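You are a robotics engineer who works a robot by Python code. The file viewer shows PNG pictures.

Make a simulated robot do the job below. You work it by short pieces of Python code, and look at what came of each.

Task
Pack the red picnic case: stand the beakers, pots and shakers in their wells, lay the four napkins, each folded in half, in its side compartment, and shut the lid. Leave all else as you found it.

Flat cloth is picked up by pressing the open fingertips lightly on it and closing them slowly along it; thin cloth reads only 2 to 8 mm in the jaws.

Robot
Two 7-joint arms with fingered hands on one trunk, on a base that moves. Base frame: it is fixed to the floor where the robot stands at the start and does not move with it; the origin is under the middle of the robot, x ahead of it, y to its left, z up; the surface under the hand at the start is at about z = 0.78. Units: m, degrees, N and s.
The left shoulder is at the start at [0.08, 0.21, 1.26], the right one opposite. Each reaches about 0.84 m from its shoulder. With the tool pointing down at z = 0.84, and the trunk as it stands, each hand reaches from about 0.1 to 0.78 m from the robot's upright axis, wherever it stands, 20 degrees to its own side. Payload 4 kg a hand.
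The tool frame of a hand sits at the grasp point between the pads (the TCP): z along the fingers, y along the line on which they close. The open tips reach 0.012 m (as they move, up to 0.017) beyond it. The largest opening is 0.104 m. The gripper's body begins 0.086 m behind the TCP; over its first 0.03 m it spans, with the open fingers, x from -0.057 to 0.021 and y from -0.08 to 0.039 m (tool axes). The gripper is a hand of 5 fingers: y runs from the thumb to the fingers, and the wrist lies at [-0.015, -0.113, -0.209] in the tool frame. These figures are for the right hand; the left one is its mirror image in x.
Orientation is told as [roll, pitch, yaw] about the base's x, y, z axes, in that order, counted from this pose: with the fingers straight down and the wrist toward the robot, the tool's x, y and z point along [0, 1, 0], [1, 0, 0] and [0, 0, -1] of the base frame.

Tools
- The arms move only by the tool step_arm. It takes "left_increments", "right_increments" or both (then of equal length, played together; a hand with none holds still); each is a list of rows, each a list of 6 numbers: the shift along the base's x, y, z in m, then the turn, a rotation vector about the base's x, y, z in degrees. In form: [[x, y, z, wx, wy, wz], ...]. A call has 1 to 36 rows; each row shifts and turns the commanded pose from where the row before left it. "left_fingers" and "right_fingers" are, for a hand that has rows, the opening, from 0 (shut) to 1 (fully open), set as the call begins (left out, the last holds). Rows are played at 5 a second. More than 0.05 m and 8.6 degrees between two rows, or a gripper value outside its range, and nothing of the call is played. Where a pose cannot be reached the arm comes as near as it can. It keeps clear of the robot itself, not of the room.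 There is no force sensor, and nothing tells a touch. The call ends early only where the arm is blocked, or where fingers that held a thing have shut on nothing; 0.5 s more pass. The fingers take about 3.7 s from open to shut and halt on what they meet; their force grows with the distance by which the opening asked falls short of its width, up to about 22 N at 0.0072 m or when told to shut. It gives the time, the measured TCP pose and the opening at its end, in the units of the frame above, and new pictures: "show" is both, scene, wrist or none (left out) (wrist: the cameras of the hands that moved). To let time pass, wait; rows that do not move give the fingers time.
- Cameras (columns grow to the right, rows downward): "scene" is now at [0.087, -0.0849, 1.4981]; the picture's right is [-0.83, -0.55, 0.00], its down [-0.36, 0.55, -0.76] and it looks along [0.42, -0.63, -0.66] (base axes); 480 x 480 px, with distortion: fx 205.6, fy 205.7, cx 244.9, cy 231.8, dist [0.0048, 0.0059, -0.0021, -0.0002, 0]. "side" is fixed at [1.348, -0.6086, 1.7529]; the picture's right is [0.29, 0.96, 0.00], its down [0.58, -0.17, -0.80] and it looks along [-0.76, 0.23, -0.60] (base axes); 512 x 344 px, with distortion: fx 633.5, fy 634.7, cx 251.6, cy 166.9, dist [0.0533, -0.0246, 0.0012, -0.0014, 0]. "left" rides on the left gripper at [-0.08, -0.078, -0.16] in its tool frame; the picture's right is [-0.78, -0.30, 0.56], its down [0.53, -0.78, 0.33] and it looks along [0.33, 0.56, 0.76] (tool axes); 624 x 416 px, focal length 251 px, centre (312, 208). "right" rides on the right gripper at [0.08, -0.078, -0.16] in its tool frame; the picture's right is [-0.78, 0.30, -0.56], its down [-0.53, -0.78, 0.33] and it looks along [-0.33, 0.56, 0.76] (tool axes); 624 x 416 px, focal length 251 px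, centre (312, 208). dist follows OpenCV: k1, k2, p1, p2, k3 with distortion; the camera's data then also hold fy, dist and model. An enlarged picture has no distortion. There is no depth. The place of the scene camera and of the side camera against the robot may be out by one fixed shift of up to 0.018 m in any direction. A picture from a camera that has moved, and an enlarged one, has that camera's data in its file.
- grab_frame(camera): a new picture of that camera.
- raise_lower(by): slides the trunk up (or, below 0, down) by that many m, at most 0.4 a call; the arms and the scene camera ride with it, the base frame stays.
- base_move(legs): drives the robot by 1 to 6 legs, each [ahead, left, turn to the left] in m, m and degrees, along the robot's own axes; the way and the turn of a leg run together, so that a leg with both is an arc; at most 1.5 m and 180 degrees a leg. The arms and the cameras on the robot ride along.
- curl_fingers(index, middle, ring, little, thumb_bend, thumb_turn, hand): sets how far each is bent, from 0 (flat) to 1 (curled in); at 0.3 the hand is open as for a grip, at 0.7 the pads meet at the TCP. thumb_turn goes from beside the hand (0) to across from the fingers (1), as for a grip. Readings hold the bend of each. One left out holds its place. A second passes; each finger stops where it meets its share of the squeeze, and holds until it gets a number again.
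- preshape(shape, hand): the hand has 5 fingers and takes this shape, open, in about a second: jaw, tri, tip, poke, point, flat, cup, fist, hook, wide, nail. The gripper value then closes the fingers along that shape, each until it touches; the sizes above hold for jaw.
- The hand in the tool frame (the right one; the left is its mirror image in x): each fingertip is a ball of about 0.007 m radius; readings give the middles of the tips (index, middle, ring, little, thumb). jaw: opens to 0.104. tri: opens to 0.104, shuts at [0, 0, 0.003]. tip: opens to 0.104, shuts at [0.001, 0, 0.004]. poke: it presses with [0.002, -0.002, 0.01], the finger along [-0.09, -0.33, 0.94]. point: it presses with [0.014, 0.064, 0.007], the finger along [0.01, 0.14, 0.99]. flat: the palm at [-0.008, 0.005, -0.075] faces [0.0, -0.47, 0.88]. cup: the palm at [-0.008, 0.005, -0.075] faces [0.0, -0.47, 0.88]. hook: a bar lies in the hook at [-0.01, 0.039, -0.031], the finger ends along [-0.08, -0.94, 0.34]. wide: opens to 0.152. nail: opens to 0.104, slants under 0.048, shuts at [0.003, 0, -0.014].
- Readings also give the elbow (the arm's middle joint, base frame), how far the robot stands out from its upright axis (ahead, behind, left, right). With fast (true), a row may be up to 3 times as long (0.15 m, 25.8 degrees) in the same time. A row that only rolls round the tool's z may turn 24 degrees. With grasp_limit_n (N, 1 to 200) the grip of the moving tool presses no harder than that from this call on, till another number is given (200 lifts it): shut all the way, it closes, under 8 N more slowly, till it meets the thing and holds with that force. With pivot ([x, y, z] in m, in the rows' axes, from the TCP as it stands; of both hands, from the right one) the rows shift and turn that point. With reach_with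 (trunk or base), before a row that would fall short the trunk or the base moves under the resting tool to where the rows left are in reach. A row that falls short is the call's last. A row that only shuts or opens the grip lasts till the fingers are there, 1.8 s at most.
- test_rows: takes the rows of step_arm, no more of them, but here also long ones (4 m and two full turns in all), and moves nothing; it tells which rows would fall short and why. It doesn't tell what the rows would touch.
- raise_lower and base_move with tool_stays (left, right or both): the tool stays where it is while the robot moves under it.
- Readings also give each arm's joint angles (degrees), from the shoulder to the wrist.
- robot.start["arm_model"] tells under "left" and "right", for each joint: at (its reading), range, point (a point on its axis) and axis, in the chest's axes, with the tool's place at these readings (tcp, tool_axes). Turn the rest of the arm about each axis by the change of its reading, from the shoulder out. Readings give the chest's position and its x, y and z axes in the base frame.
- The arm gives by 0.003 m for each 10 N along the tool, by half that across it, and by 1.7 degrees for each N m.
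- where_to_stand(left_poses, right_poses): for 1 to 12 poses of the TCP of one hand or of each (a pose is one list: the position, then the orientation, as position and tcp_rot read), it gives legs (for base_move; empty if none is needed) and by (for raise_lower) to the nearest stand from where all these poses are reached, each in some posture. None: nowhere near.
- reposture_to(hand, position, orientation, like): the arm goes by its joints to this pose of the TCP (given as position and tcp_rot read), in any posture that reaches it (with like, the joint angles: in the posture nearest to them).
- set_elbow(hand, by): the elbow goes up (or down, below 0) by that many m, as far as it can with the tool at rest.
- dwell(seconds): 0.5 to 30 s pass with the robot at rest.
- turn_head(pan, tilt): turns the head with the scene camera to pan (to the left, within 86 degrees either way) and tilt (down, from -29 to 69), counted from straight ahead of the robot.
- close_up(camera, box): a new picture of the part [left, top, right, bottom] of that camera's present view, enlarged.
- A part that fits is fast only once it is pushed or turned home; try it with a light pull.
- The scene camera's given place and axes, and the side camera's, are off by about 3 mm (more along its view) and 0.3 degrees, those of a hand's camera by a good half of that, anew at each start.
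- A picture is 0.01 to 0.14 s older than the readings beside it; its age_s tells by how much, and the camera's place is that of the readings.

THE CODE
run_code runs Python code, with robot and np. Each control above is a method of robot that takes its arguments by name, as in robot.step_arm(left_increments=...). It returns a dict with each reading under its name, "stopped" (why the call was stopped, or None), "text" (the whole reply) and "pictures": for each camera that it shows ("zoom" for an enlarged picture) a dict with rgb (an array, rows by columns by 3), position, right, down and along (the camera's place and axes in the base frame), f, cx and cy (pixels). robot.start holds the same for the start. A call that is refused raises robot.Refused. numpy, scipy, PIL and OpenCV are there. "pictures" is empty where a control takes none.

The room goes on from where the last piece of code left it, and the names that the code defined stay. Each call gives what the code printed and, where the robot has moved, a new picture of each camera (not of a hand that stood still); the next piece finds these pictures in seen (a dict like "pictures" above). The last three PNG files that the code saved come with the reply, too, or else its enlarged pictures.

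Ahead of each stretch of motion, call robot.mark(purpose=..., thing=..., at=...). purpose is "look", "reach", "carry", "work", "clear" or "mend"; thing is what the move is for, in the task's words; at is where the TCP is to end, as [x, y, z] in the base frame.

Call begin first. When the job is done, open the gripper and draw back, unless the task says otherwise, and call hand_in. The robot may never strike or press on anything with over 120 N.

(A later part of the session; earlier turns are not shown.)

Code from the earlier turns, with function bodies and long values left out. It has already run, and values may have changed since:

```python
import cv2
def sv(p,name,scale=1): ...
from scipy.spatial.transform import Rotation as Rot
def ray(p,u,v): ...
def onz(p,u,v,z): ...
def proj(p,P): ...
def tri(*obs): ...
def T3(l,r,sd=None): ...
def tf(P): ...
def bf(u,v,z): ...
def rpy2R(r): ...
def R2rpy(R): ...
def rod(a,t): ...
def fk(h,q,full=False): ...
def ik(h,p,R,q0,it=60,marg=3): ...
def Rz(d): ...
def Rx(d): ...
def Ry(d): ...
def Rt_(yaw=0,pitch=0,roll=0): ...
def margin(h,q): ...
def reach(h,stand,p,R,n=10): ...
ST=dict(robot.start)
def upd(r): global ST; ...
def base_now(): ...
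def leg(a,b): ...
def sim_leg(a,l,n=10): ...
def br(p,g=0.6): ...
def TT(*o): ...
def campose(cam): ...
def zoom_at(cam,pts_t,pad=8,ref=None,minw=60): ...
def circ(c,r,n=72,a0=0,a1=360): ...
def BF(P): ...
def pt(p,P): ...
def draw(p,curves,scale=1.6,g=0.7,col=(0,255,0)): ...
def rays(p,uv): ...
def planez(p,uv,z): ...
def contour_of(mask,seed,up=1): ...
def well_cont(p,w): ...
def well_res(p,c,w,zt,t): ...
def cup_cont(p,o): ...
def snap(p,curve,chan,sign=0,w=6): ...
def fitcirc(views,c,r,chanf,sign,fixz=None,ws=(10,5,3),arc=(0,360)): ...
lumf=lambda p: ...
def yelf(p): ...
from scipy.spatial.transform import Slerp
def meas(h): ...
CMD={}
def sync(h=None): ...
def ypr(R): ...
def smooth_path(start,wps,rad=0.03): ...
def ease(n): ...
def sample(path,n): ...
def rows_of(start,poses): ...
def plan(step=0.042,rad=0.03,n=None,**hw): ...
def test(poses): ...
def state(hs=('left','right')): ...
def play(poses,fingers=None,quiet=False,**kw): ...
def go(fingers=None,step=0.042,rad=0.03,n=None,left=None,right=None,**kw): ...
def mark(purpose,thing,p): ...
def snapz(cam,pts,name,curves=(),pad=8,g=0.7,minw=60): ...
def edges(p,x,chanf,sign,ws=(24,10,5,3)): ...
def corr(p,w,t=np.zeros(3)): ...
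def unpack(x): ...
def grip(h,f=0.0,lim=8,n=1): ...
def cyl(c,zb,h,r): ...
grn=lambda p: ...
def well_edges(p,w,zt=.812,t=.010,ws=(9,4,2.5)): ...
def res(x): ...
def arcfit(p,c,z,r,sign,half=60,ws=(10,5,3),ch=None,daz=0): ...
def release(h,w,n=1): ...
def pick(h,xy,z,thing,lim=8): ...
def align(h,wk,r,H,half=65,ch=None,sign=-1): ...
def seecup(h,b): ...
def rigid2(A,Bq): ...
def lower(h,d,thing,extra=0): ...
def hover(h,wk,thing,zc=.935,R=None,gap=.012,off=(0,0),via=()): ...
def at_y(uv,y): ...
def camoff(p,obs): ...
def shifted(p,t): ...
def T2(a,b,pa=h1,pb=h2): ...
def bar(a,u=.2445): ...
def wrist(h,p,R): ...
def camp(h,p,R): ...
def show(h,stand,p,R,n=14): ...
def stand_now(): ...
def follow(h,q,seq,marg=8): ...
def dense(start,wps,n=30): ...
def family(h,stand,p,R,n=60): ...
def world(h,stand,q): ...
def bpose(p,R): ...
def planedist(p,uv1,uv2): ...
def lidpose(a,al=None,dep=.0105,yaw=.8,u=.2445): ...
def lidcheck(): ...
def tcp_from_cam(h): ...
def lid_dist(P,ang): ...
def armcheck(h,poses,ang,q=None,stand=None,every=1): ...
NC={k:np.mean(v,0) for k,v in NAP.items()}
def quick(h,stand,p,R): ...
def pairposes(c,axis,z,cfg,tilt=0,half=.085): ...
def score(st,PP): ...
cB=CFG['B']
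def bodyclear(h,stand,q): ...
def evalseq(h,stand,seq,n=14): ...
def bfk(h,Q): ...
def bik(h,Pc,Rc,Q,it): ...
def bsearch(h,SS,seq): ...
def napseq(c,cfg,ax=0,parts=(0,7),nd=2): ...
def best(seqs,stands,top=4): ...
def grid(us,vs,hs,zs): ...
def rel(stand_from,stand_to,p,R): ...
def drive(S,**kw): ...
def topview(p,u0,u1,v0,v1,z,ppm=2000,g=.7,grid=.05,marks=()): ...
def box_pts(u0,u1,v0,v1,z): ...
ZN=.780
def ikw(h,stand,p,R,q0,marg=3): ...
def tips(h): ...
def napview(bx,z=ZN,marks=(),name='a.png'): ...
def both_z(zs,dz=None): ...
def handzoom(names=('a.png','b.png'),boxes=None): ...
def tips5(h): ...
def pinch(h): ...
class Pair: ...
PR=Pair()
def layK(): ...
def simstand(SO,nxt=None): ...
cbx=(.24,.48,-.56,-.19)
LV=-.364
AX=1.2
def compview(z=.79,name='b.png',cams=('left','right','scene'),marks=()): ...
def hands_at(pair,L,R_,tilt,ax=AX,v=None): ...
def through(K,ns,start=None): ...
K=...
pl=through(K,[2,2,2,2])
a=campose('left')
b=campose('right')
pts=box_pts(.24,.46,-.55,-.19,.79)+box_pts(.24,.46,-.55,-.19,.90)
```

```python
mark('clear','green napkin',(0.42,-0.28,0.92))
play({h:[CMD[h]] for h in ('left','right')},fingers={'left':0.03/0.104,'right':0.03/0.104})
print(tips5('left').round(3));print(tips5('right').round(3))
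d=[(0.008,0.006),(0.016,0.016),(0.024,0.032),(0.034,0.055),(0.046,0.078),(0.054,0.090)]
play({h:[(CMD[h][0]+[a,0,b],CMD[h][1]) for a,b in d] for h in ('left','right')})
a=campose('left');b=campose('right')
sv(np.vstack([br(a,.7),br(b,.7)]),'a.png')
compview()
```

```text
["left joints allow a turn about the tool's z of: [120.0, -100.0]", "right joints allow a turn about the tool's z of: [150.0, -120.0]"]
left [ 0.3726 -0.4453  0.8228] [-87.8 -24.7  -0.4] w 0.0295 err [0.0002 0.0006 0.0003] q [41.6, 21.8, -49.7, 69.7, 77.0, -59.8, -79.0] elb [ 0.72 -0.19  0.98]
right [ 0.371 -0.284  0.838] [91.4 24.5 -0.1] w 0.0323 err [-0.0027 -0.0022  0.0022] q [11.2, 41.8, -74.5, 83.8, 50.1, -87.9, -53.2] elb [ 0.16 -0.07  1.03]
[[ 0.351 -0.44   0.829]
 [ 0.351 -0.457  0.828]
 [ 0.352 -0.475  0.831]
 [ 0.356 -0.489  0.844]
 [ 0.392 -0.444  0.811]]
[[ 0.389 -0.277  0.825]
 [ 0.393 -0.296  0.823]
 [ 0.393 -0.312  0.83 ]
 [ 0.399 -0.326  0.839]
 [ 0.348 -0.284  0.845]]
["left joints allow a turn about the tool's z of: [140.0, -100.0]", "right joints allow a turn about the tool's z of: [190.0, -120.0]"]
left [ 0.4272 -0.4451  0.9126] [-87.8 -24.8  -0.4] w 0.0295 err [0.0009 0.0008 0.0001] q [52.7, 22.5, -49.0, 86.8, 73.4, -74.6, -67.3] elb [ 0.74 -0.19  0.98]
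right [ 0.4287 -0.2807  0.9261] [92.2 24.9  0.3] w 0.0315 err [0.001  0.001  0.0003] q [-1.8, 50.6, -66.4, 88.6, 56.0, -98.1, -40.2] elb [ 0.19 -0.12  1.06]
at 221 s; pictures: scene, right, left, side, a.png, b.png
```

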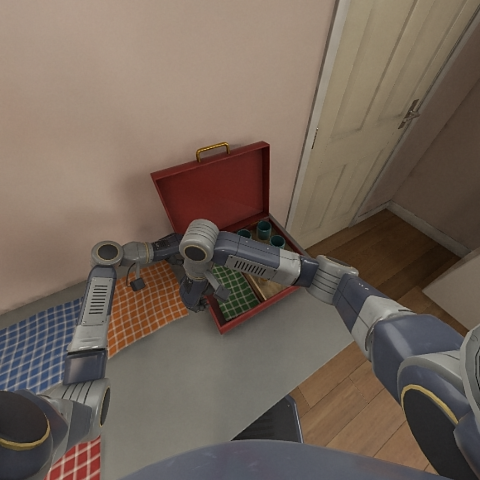

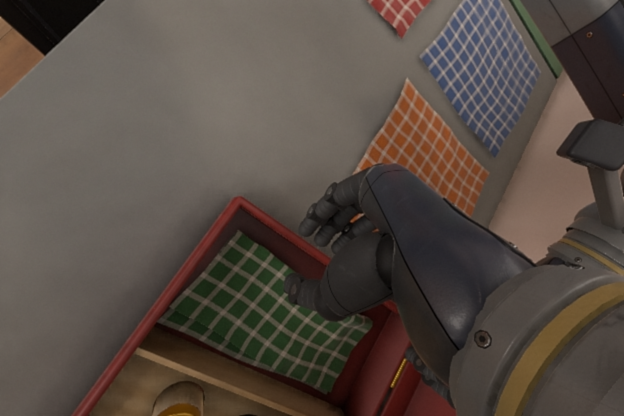

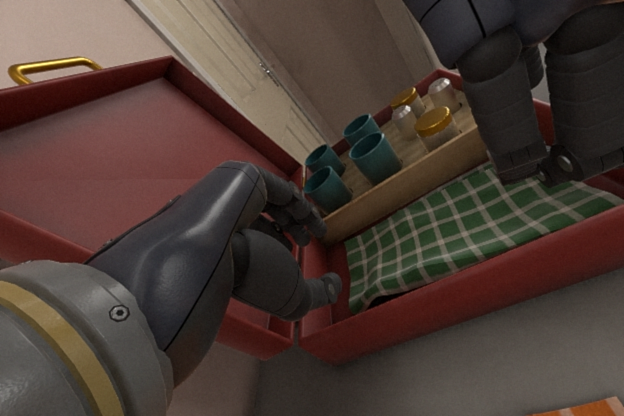

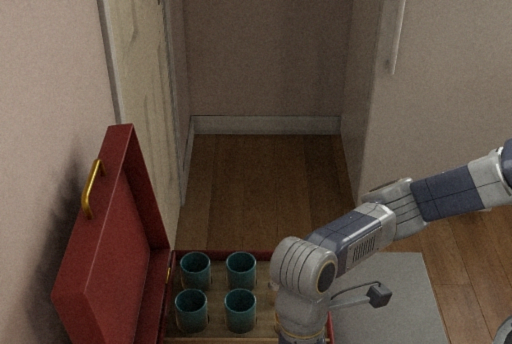

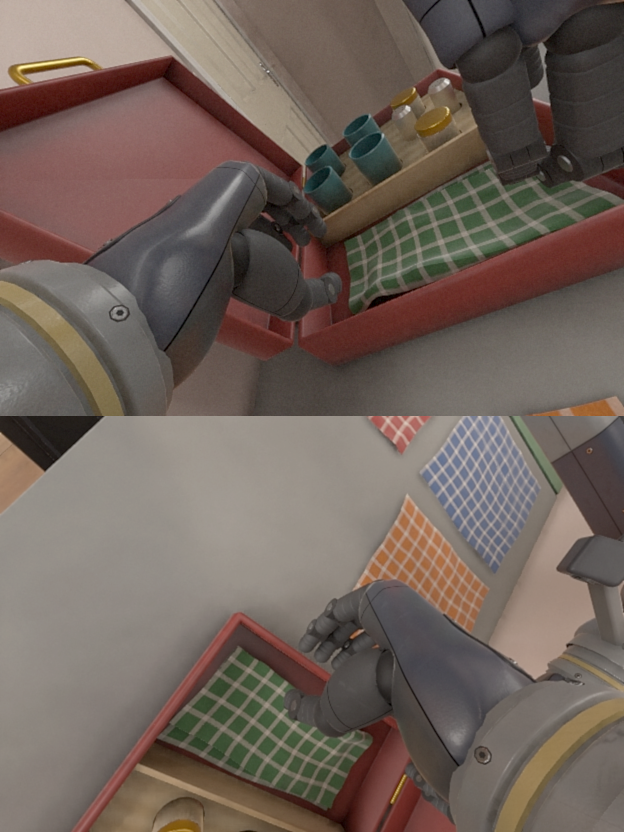

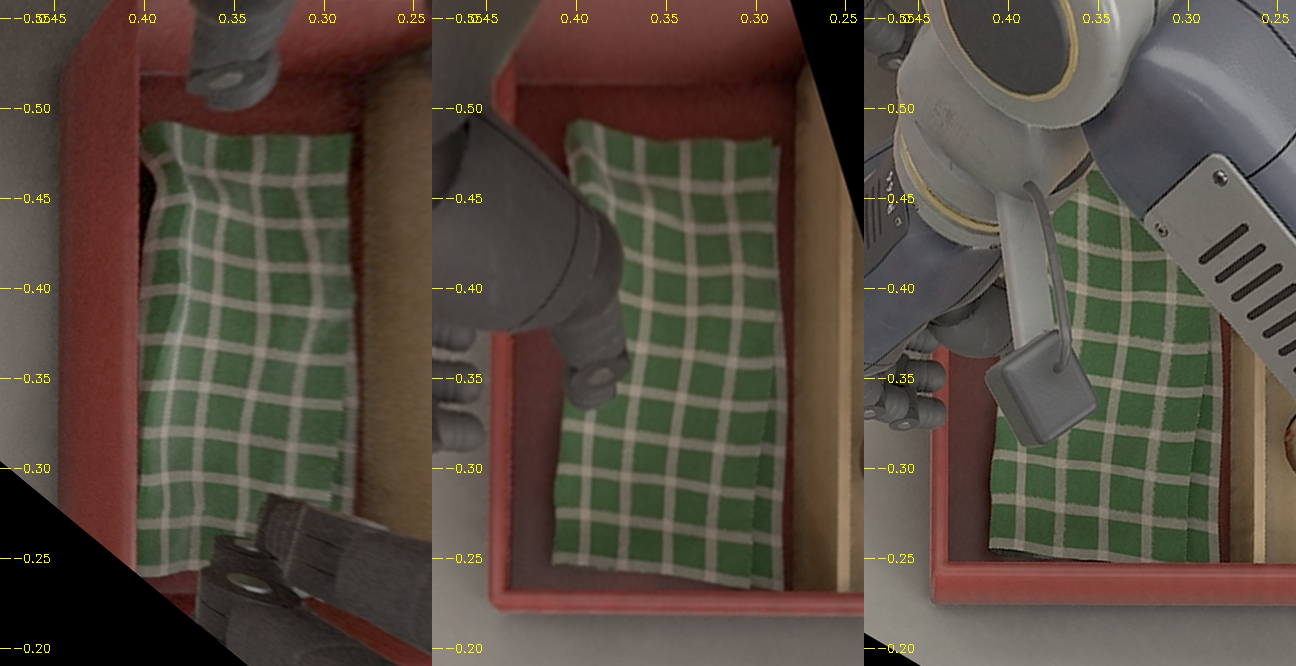

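```python
print(ZN,NC,cB,cbx,AX,LV)
bx=(0.46,0.80,-0.62,-0.28)
pts=box_pts(*bx,.78)
sv(np.hstack([topview(zoom_at('scene',pts),*bx,ZN,marks=[NC['orange']]),topview(zoom_at('right',pts),*bx,ZN,marks=[NC['orange']])]),'a.png')
```

```text
0.78 {'green': array([ 0.6335, -0.1598]), 'orange': array([ 0.6275, -0.455 ]), 'red': array([ 0.9185, -0.1612]), 'blue': array([ 0.91  , -0.4575])} (-90, 90, 1) (0.24, 0.48, -0.56, -0.19) 1.2 -0.364
at 221 s; pictures: a.png
```

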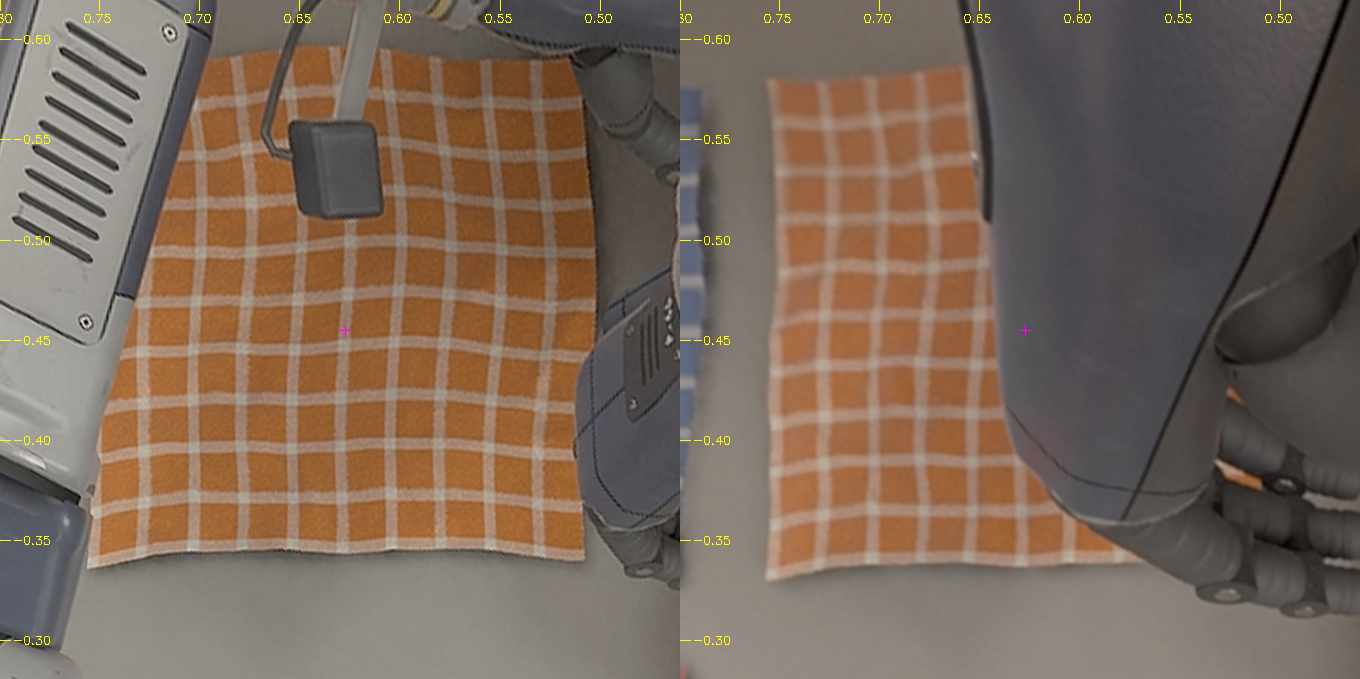

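```python
c=np.array([0.629,-0.462]);T=pairposes(c,0,0.822,cB)
mid=pairposes((0.55,-0.39),0,0.905,cB,tilt=10)
pl=plan(step=.04,rad=.06,left=[mid['left'],T['left']],right=[mid['right'],T['right']])
print(len(pl['left']),test(pl))
for p,R in pl['left']: print(p.round(3),np.round(ypr(R)))
```

```text
8 every row is in reach
left fingertips at the last pose, as now bent (base frame): [[0.942, -0.66, 0.818], [0.937, -0.676, 0.818], [0.931, -0.692, 0.821], [0.925, -0.706, 0.834], [0.984, -0.679, 0.819]]
right fingertips at the last pose, as now bent (base frame): [[1.034, -0.51, 0.819], [1.029, -0.527, 0.819], [1.024, -0.543, 0.822], [1.022, -0.558, 0.835], [0.989, -0.503, 0.82]]
[ 0.447 -0.451  0.911] [-88. -22.  -0.]
[ 0.485 -0.46   0.909] [-89. -18.  -0.]
[ 0.523 -0.469  0.906] [-90. -13.  -0.]
[ 0.555 -0.483  0.895] [-90.  -9.   0.]
[ 0.58  -0.502  0.874] [-90.  -6.   0.]
[ 0.603 -0.523  0.85 ] [-90.  -3.   0.]
[ 0.62  -0.539  0.832] [-90.  -1.   0.]
[ 0.629 -0.547  0.822] [-90.   0.   0.]
at 221 s; pictures: scene, side
```

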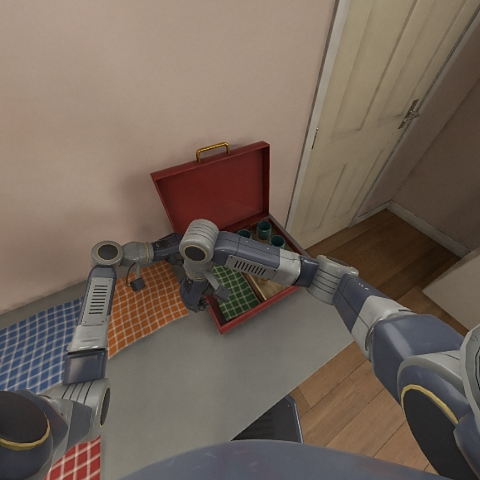

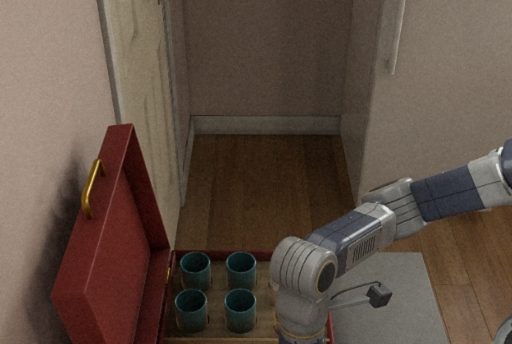

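```python
mark('reach','orange napkin',(0.629,-0.377,0.79))
play(pl,fingers={'left':0.064/0.104,'right':0.064/0.104})
print(tips5('left').round(3));print(tips5('right').round(3))
napview(bx,marks=[pinch('left'),pinch('right')])
print(pinch('left'),pinch('right'))
```

```text
["left joints allow a turn about the tool's z of: [70.0, -110.0]", "right joints allow a turn about the tool's z of: [130.0, -20.0]"]
left [ 0.6294 -0.5464  0.8222] [-90.   -0.2   0. ] w 0.0635 err [0.0004 0.0006 0.0002] q [56.8, 43.4, -49.9, 55.0, 68.9, -83.0, -86.2] elb [ 0.79 -0.26  1.03]
right [ 0.6305 -0.3765  0.8219] [90.1  0.2  0.2] w 0.0633 err [ 0.0015  0.0005 -0.0001] q [-36.9, 54.7, -49.7, 33.2, 73.3, -59.5, -65.7] elb [ 0.33 -0.16  1.08]
[[ 0.591 -0.54   0.818]
 [ 0.591 -0.556  0.819]
 [ 0.591 -0.574  0.822]
 [ 0.588 -0.589  0.835]
 [ 0.669 -0.546  0.819]]
[[ 0.67  -0.37   0.818]
 [ 0.669 -0.387  0.818]
 [ 0.67  -0.404  0.82 ]
 [ 0.673 -0.419  0.834]
 [ 0.59  -0.377  0.819]]
[ 0.6299 -0.547   0.822 ] [ 0.6284 -0.377   0.822 ]
at 223 s; pictures: scene, right, left, side, a.png
```

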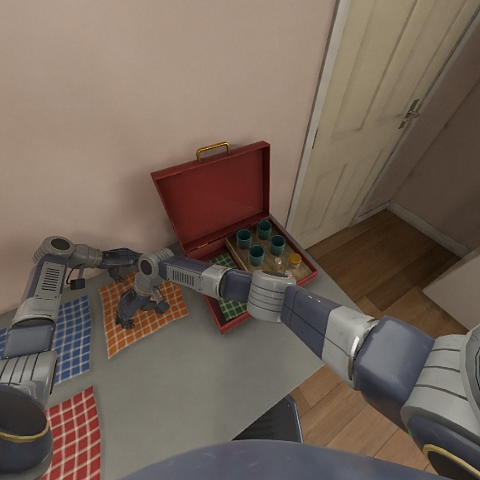

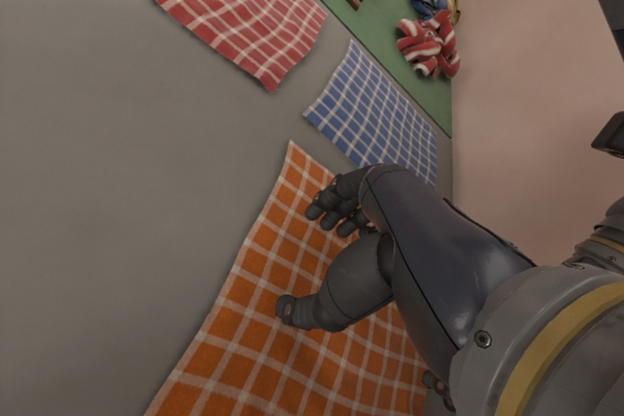

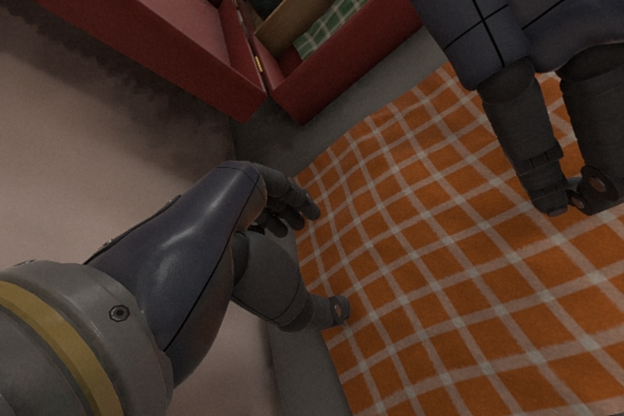

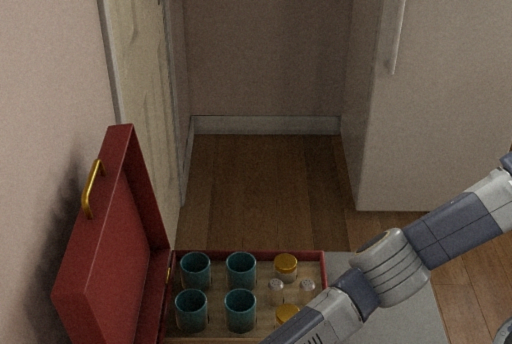

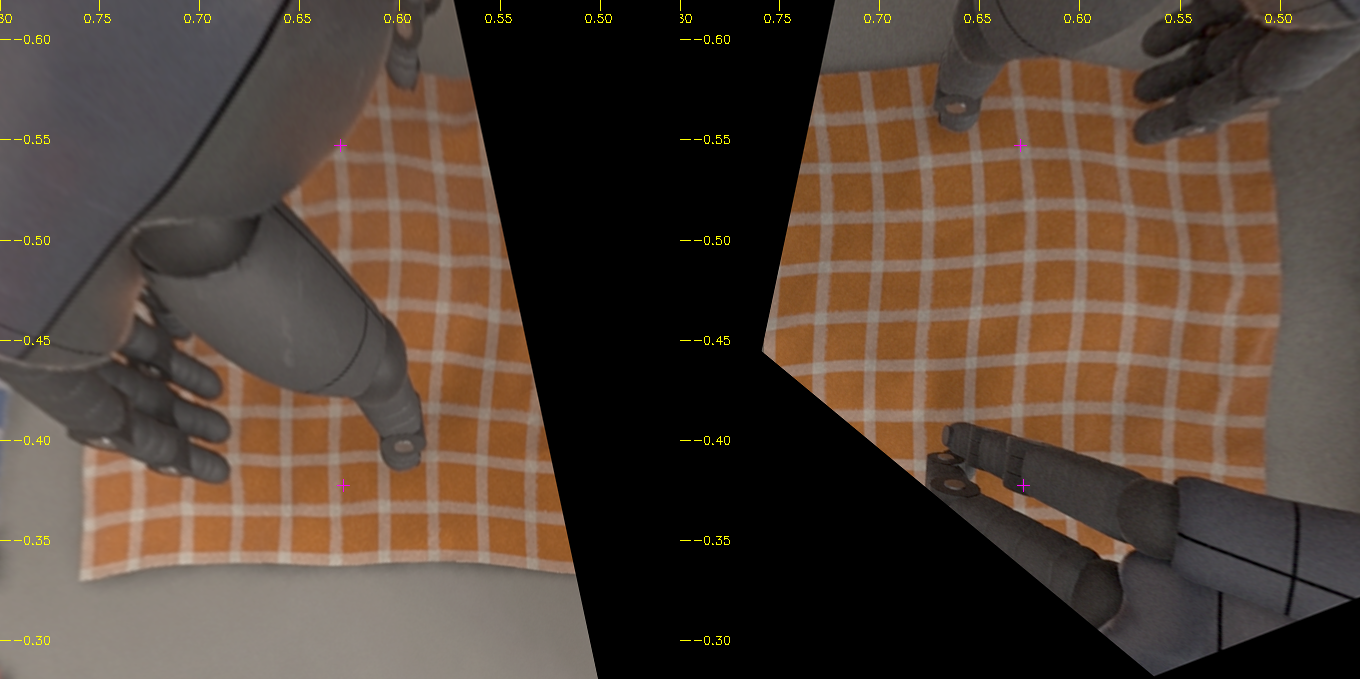

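```python
tg={'left':np.array([0.626,-0.545]),'right':np.array([0.634,-0.378])}
zs=[0.808,0.798,0.793,0.7908]
pl={h:[(np.array([*(CMD[h][0][:2]+(tg[h]-CMD[h][0][:2])*min(1,(i+1)/2)),z]),CMD[h][1]) for i,z in enumerate(zs)] for h in tg}
play(pl)
print(tips5('left').round(4));print(tips5('right').round(4))
handzoom()
```

```text
["left joints allow a turn about the tool's z of: [50.0, -100.0]", "right joints allow a turn about the tool's z of: [130.0, -10.0]"]
left [ 0.627  -0.5442  0.7917] [-90.   -0.3   0. ] w 0.0635 err [0.001  0.0008 0.0009] q [55.2, 41.9, -49.5, 50.3, 68.6, -79.6, -90.1] elb [ 0.78 -0.26  1.03]
right [ 0.6357 -0.3778  0.7919] [90.1  0.1  0.2] w 0.063 err [0.0017 0.0002 0.0011] q [-41.6, 55.4, -47.0, 23.3, 76.0, -56.0, -72.7] elb [ 0.35 -0.16  1.08]
[[ 0.5886 -0.5381  0.7879]
 [ 0.5889 -0.5542  0.7883]
 [ 0.5882 -0.5721  0.7917]
 [ 0.5852 -0.5868  0.8047]
 [ 0.6668 -0.544   0.7889]]
[[ 0.6748 -0.3715  0.7886]
 [ 0.6734 -0.3882  0.7888]
 [ 0.6756 -0.4055  0.7905]
 [ 0.6781 -0.4204  0.8041]
 [ 0.5954 -0.3784  0.7887]]
at 224 s; pictures: scene, right, left, side, a.png
```

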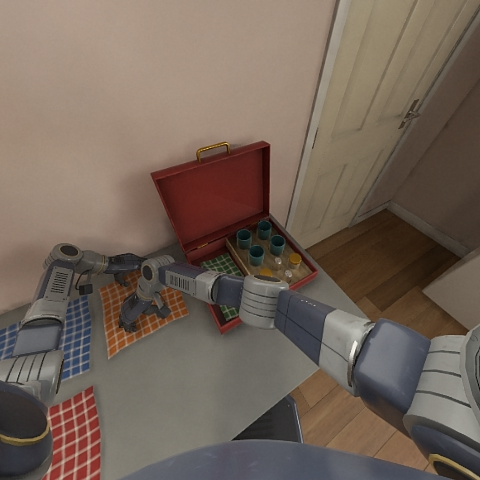

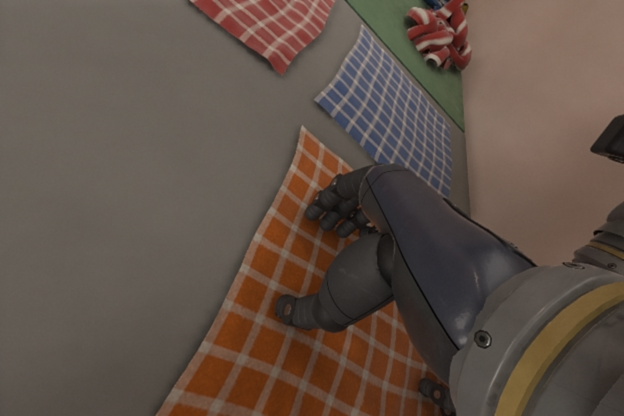

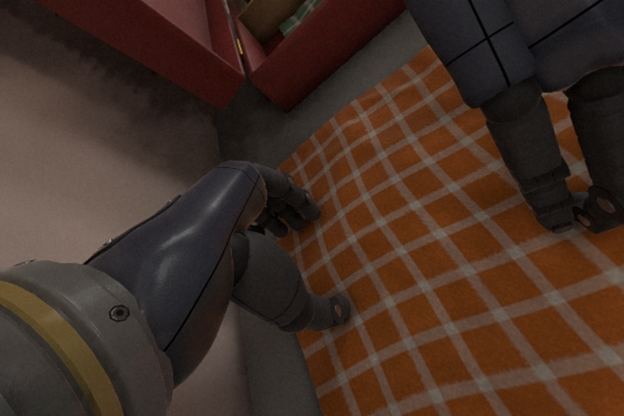

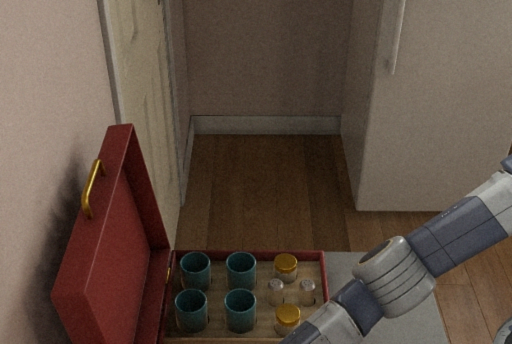

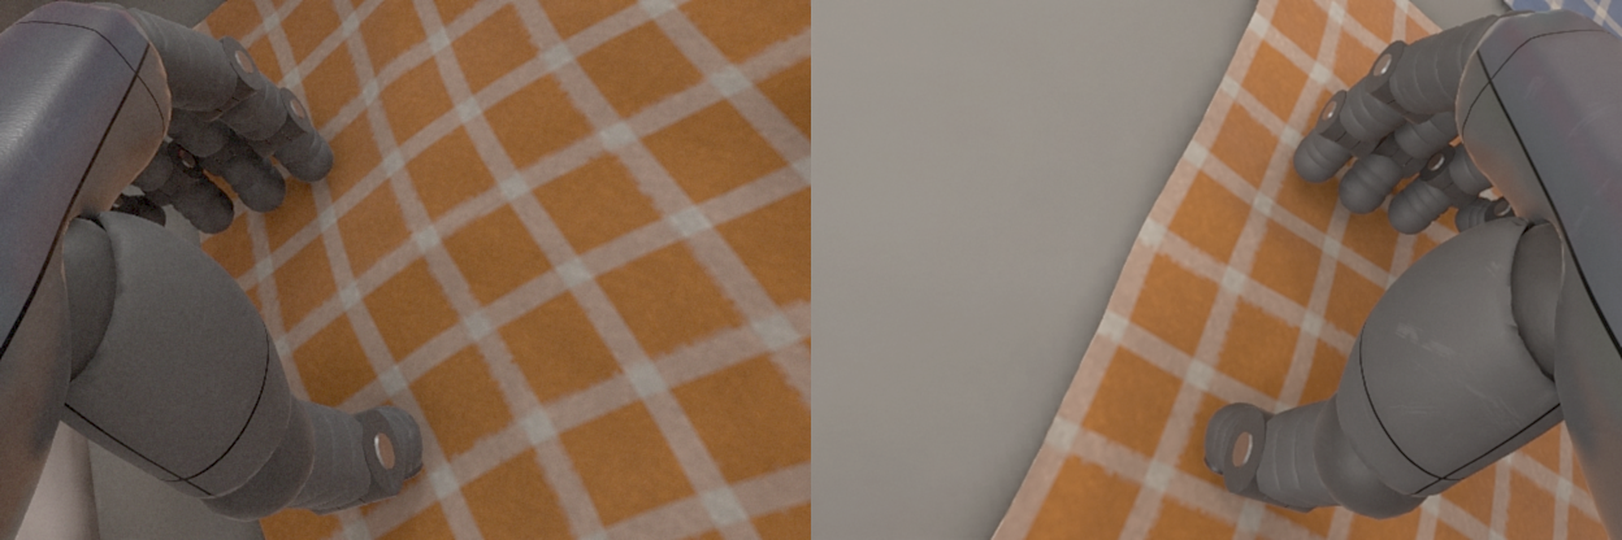

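```python
mark('work','orange napkin',(0.634,-0.378,0.79))
play(both_z([0.7902,0.7902,0.7902]),fingers={'left':0,'right':0},grasp_limit_n=6)
print(tips5('left').round(4));print(tips5('right').round(4))
handzoom()
napview(bx,name='b.png')
```

```text
["left joints allow a turn about the tool's z of: [50.0, -100.0]", "right joints allow a turn about the tool's z of: [130.0, -10.0]"]
left [ 0.6255 -0.5441  0.7926] [-90.   -0.2   0.1] w 0.0022 err [-0.0005  0.0009  0.0024] q [55.1, 41.9, -49.6, 50.4, 68.5, -79.5, -89.9] elb [ 0.78 -0.26  1.03]
right [ 0.6355 -0.3782  0.7922] [89.9 -0.1 -0.2] w 0.0 err [ 0.0015 -0.0002  0.002 ] q [-41.4, 55.2, -46.9, 23.6, 76.0, -55.6, -72.8] elb [ 0.35 -0.16  1.08]
[[ 0.6049 -0.5378  0.7889]
 [ 0.6255 -0.5551  0.7882]
 [ 0.6196 -0.5721  0.7921]
 [ 0.617  -0.5873  0.8045]
 [ 0.6284 -0.5413  0.7907]]
[[ 0.6342 -0.3713  0.7893]
 [ 0.6346 -0.3882  0.7877]
 [ 0.6356 -0.4065  0.7916]
 [ 0.6377 -0.4199  0.8059]
 [ 0.622  -0.3778  0.7887]]
at 228 s; pictures: scene, right, left, side, a.png, b.png
```

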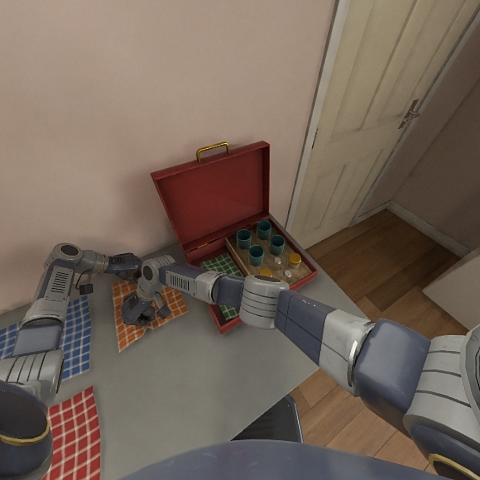

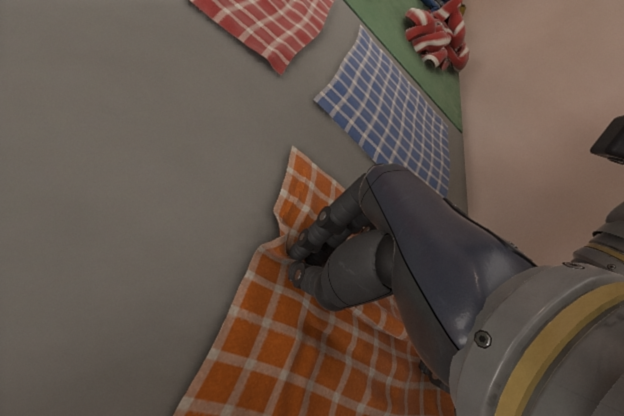

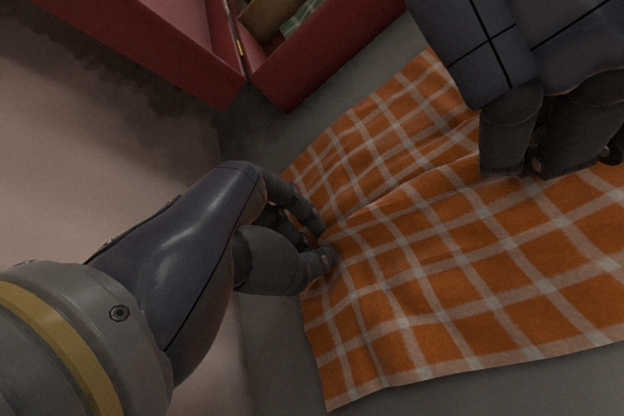

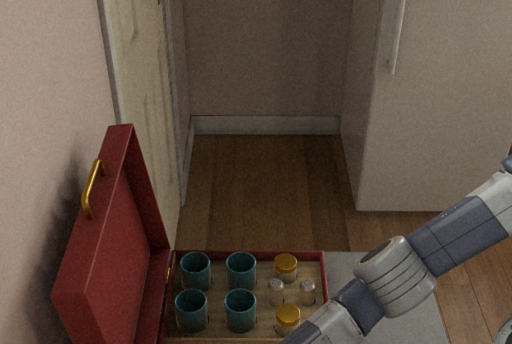

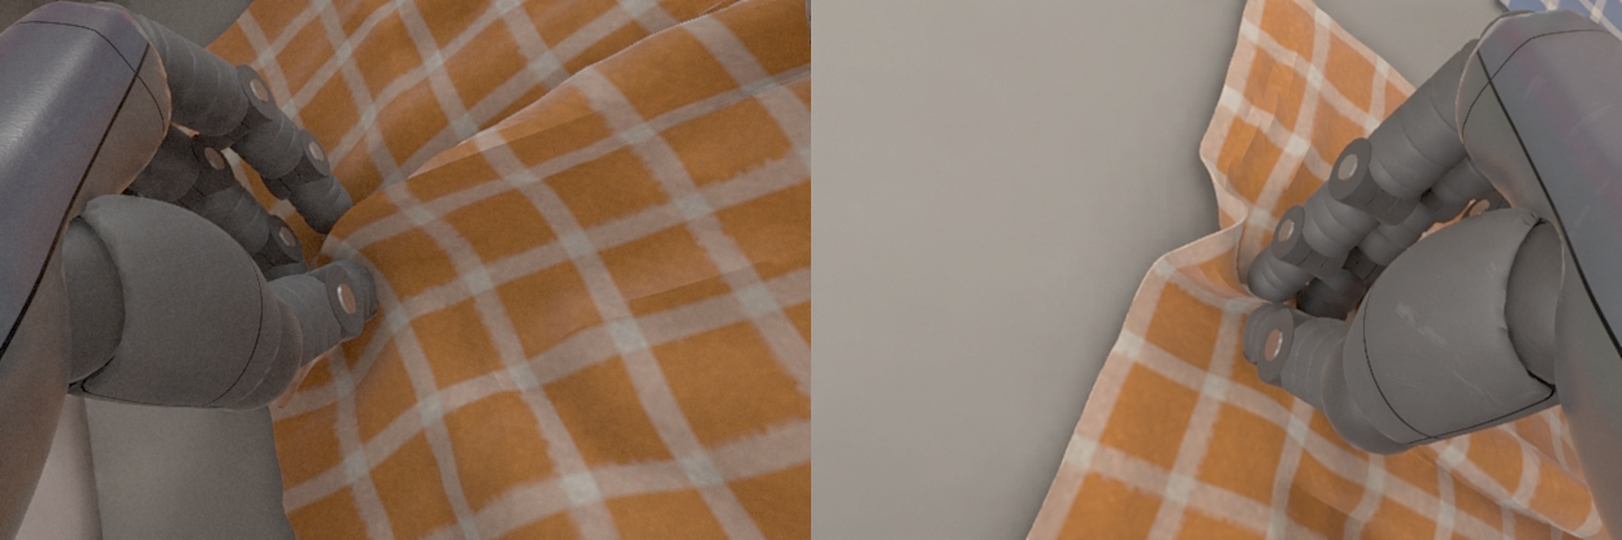

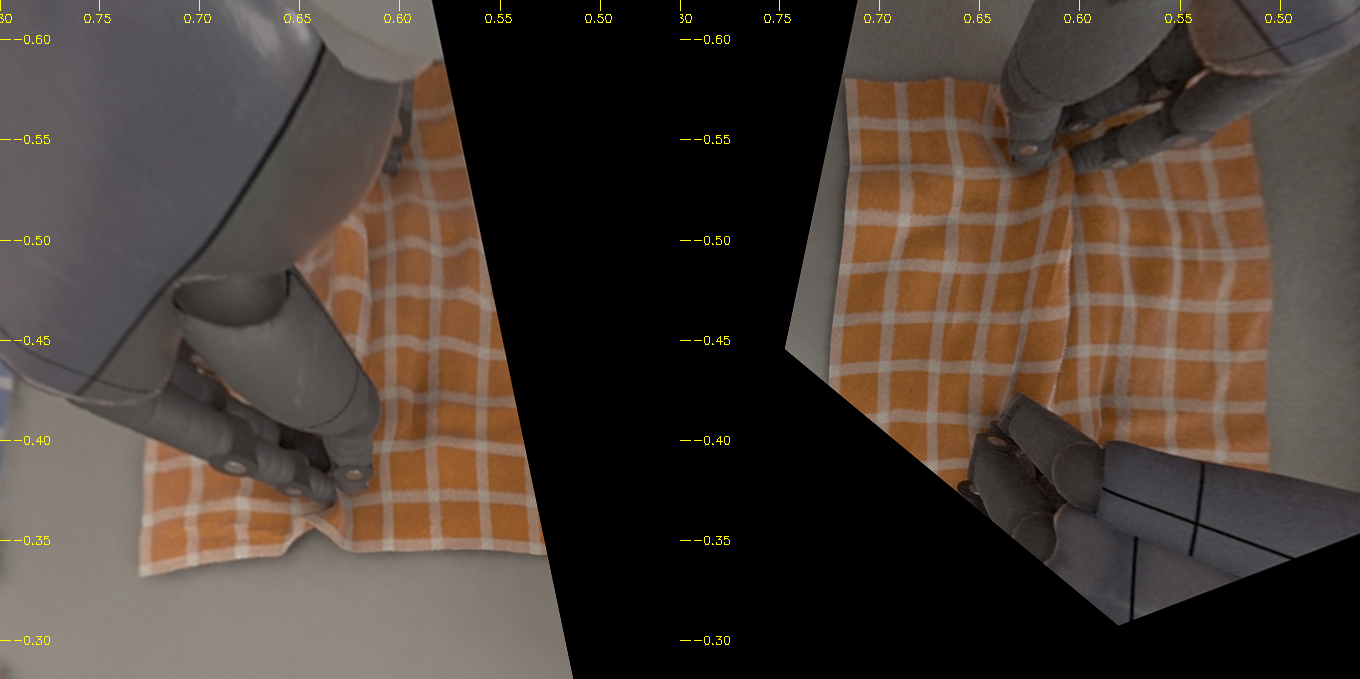

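```python
pr=pinch('right');pl_=pinch('left')
def around(p,r=.03): return [p+np.array(d)*r for d in [(1,1,0),(1,-1,0),(-1,1,0),(-1,-1,0),(0,0,.7),(0,0,-.4)]]
A=[br(zoom_at('right',around(pr)),.6),br(zoom_at('left',around(pr)),.6)]
B=[br(zoom_at('left',around(pl_)),.6),br(zoom_at('scene',box_pts(.5,.76,-.6,-.33,.78)),.6)]
B[1]=cv2.resize(B[1],(B[0].shape[1],B[0].shape[0]))
print([x.shape for x in A+B])
sv(np.vstack([np.hstack(A),np.hstack(B)]),'a.png',1.2)
print(ST['right_fingertips'],ST['left_fingertips'])
print([ (k,v) for k,v in ST.items() if 'bend' in k or 'finger' in k or 'curl' in k])
```

```text
[(416, 624, 3), (416, 624, 3), (416, 624, 3), (416, 624, 3)]
[[0.0069, -0.0013, 0.0029], [-0.01, -0.0009, 0.0045], [-0.0283, 0.0002, 0.0007], [-0.0417, 0.0023, -0.0136], [0.0004, -0.0135, 0.0035]] [[-0.0063, 0.0206, 0.0038], [0.011, 0.0, 0.0044], [0.028, 0.0059, 0.0006], [0.0433, 0.0086, -0.0118], [-0.0028, -0.0029, 0.0019]]
[('left_bend', [0.6, 0.71, 0.71, 0.7, 0.7, 1.0]), ('left_fingertips', [[-0.0063, 0.0206, 0.0038], [0.011, 0.0, 0.0044], [0.028, 0.0059, 0.0006], [0.0433, 0.0086, -0.0118], [-0.0028, -0.0029, 0.0019]]), ('right_bend', [0.71, 0.72, 0.72, 0.72, 0.65, 1.0]), ('right_fingertips', [[0.0069, -0.0013, 0.0029], [-0.01, -0.0009, 0.0045], [-0.0283, 0.0002, 0.0007], [-0.0417, 0.0023, -0.0136], [0.0004, -0.0135, 0.0035]])]
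at 228 s; pictures: a.png
```

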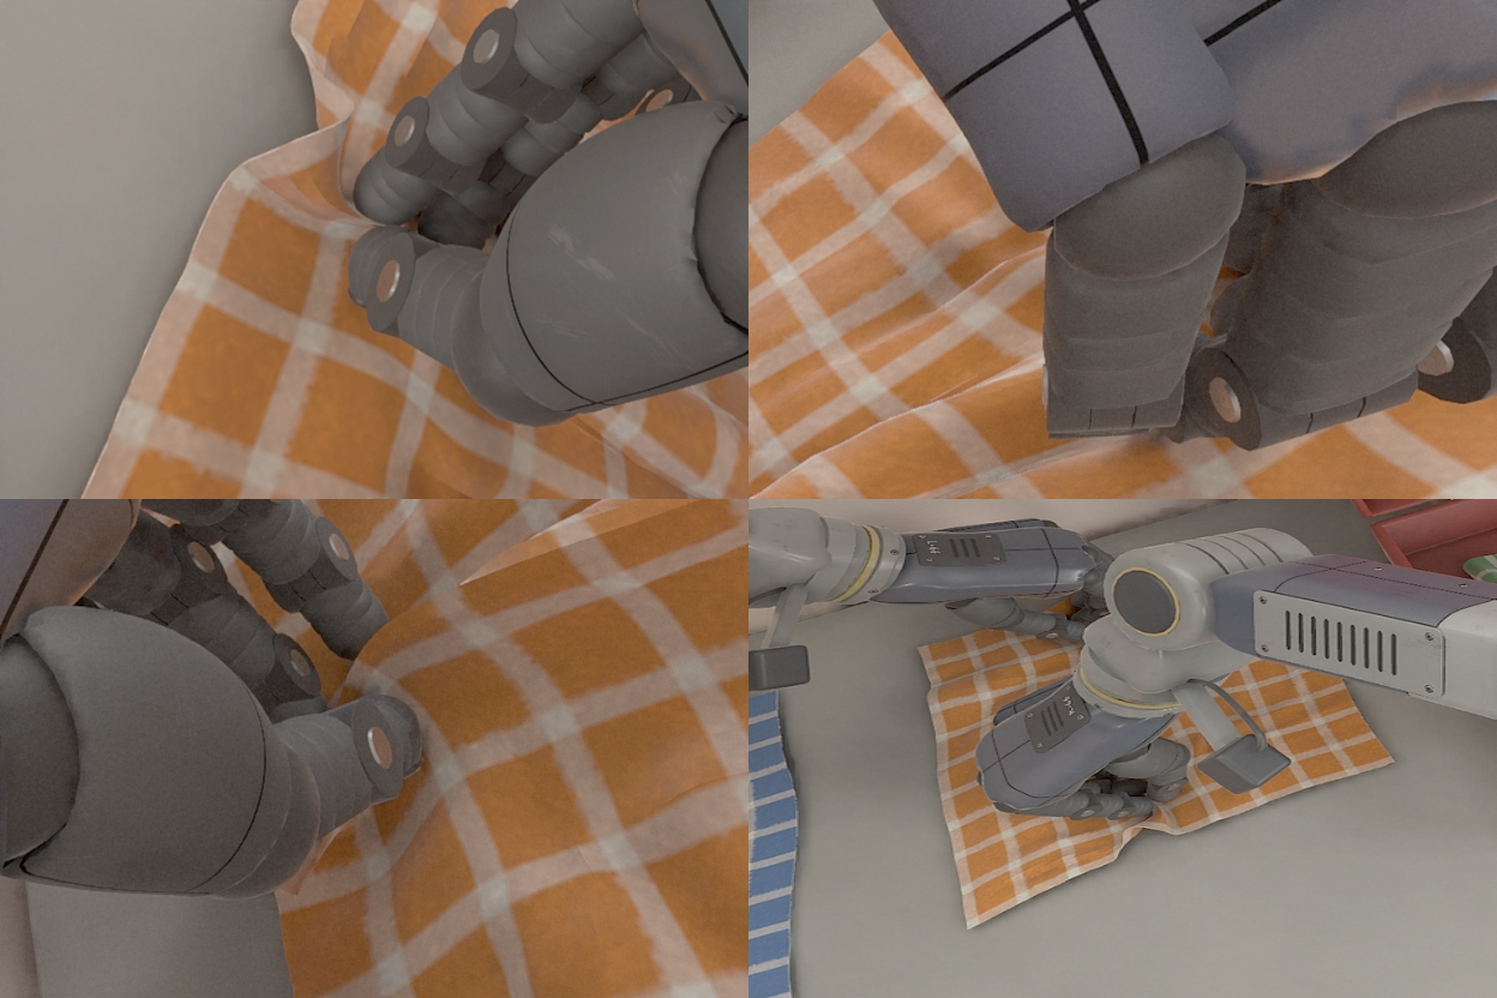

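```python
mark('carry','orange napkin',(0.375,-0.282,0.84))
play(both_z([0.7902,0.794,0.800,0.808]),fingers={'left':0,'right':0},grasp_limit_n=14)
print(ST['right_fingertips'],ST['left_fingertips'])
handzoom()
napview(bx,name='b.png')
```

```text
["left joints allow a turn about the tool's z of: [60.0, -100.0]", "right joints allow a turn about the tool's z of: [120.0, -10.0]"]
left [ 0.627  -0.5442  0.8078] [-89.9  -0.1   0. ] w 0.0013 err [ 0.001   0.0008 -0.0002] q [56.1, 42.2, -49.4, 53.6, 67.9, -81.6, -87.5] elb [ 0.79 -0.26  1.03]
right [ 0.6357 -0.3779  0.809 ] [90.  -0.1  0. ] w 0.0 err [0.0017 0.0001 0.001 ] q [-39.2, 54.8, -47.9, 29.1, 73.9, -57.7, -68.7] elb [ 0.34 -0.16  1.08]
[[0.0064, 0.0, 0.0028], [-0.0116, -0.0047, 0.0025], [-0.0283, 0.0002, 0.0007], [-0.0417, 0.0023, -0.0136], [0.0005, -0.0104, 0.0025]] [[-0.0056, 0.0195, 0.0029], [0.011, -0.0006, 0.0042], [0.028, 0.0059, 0.0006], [0.0433, 0.0086, -0.0118], [-0.0034, 0.0049, 0.0002]]
at 230 s; pictures: scene, right, left, side, a.png, b.png
```

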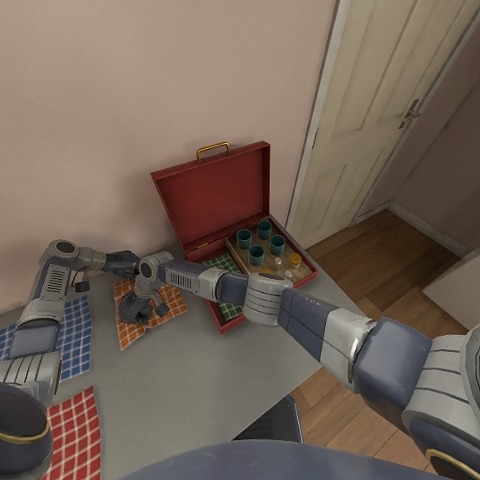

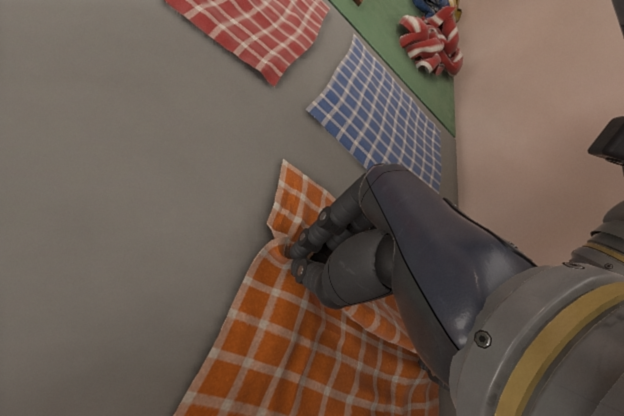

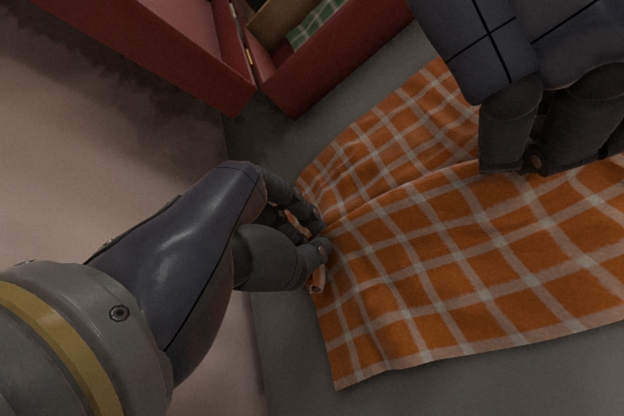

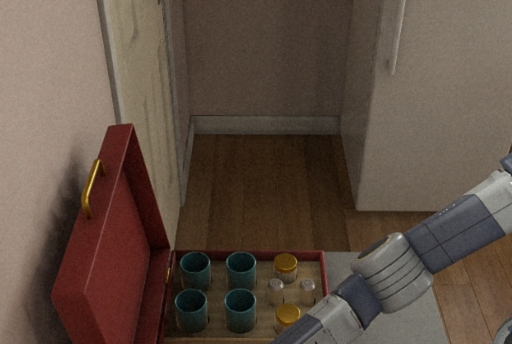

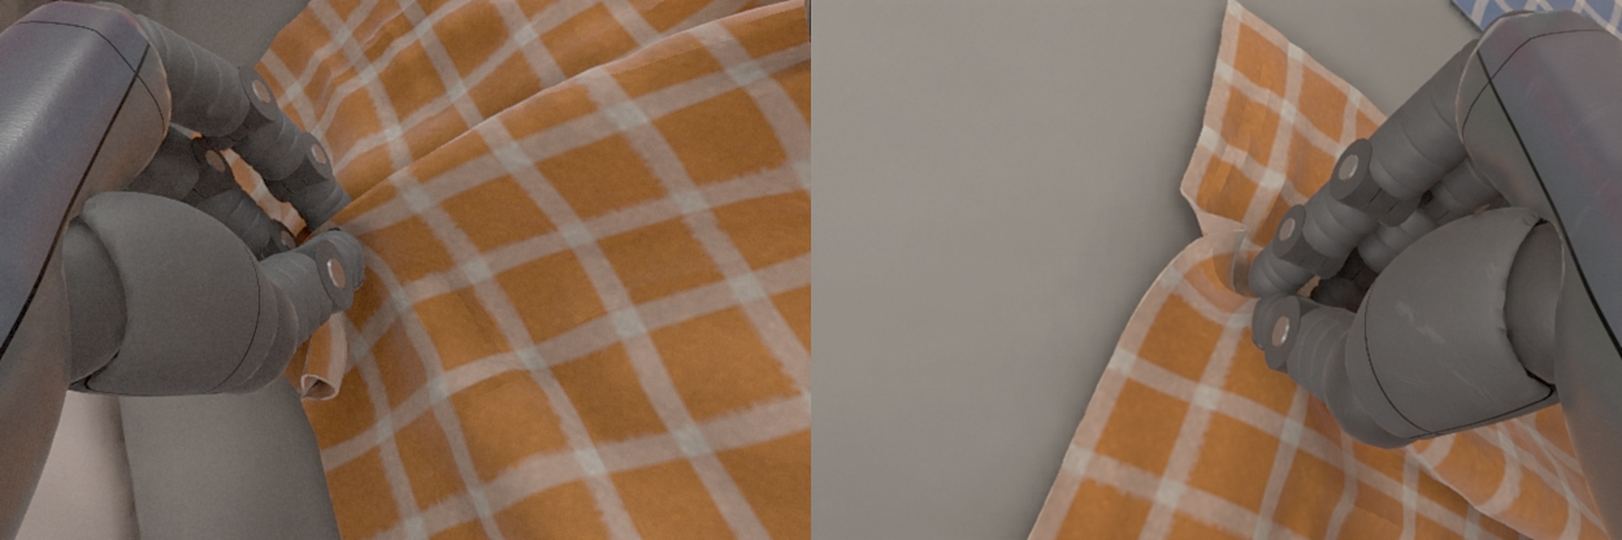

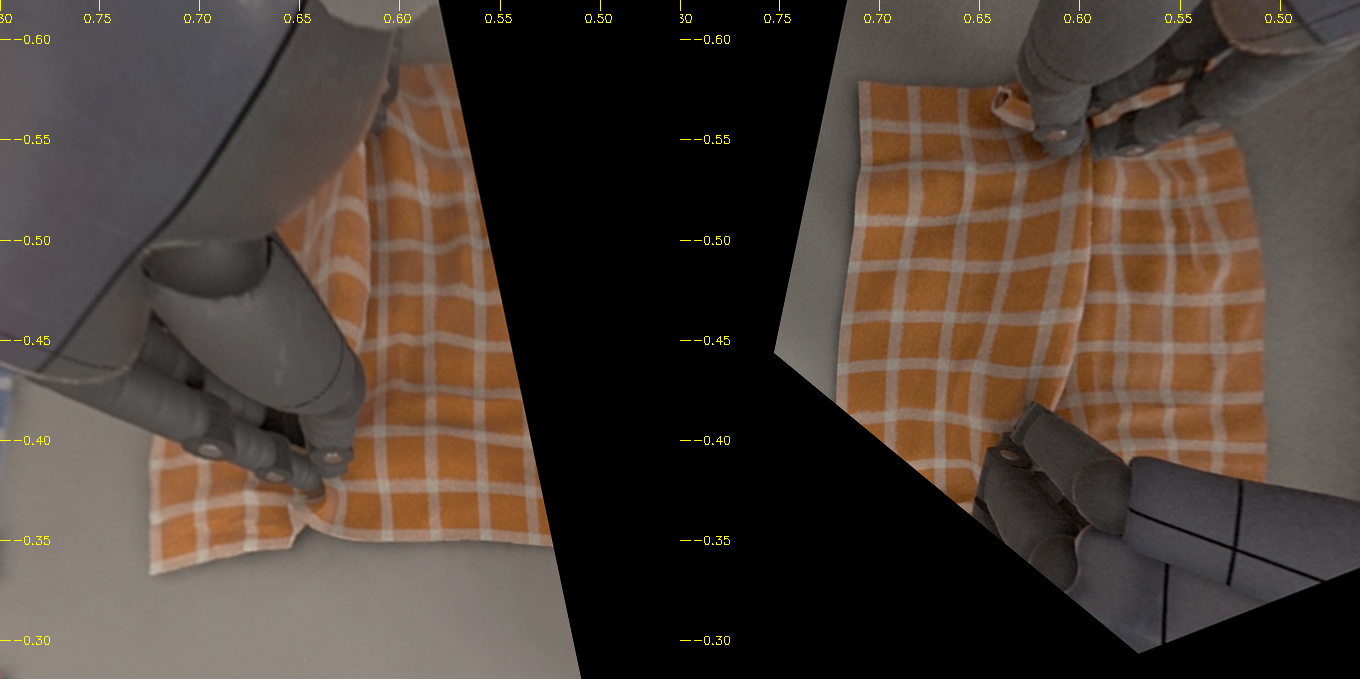

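```python
play(both_z([0.818,0.830,0.844,0.858]))
handzoom()
sv(np.vstack([br(campose('left')),br(campose('right'))]),'b.png')
```

```text
["left joints allow a turn about the tool's z of: [100.0, -100.0]", "right joints allow a turn about the tool's z of: [130.0, -20.0]"]
left [ 0.6272 -0.5442  0.8577] [-89.9  -0.1   0. ] w 0.0013 err [ 0.0012  0.0008 -0.0003] q [57.6, 43.9, -48.3, 61.1, 67.8, -87.3, -81.3] elb [ 0.79 -0.26  1.03]
right [ 0.6356 -0.3776  0.8592] [90.  -0.1 -0.1] w 0.0 err [0.0016 0.0004 0.0012] q [-34.7, 56.3, -51.2, 39.5, 72.3, -62.5, -60.1] elb [ 0.32 -0.17  1.08]
at 231 s; pictures: scene, right, left, side, a.png, b.png
```

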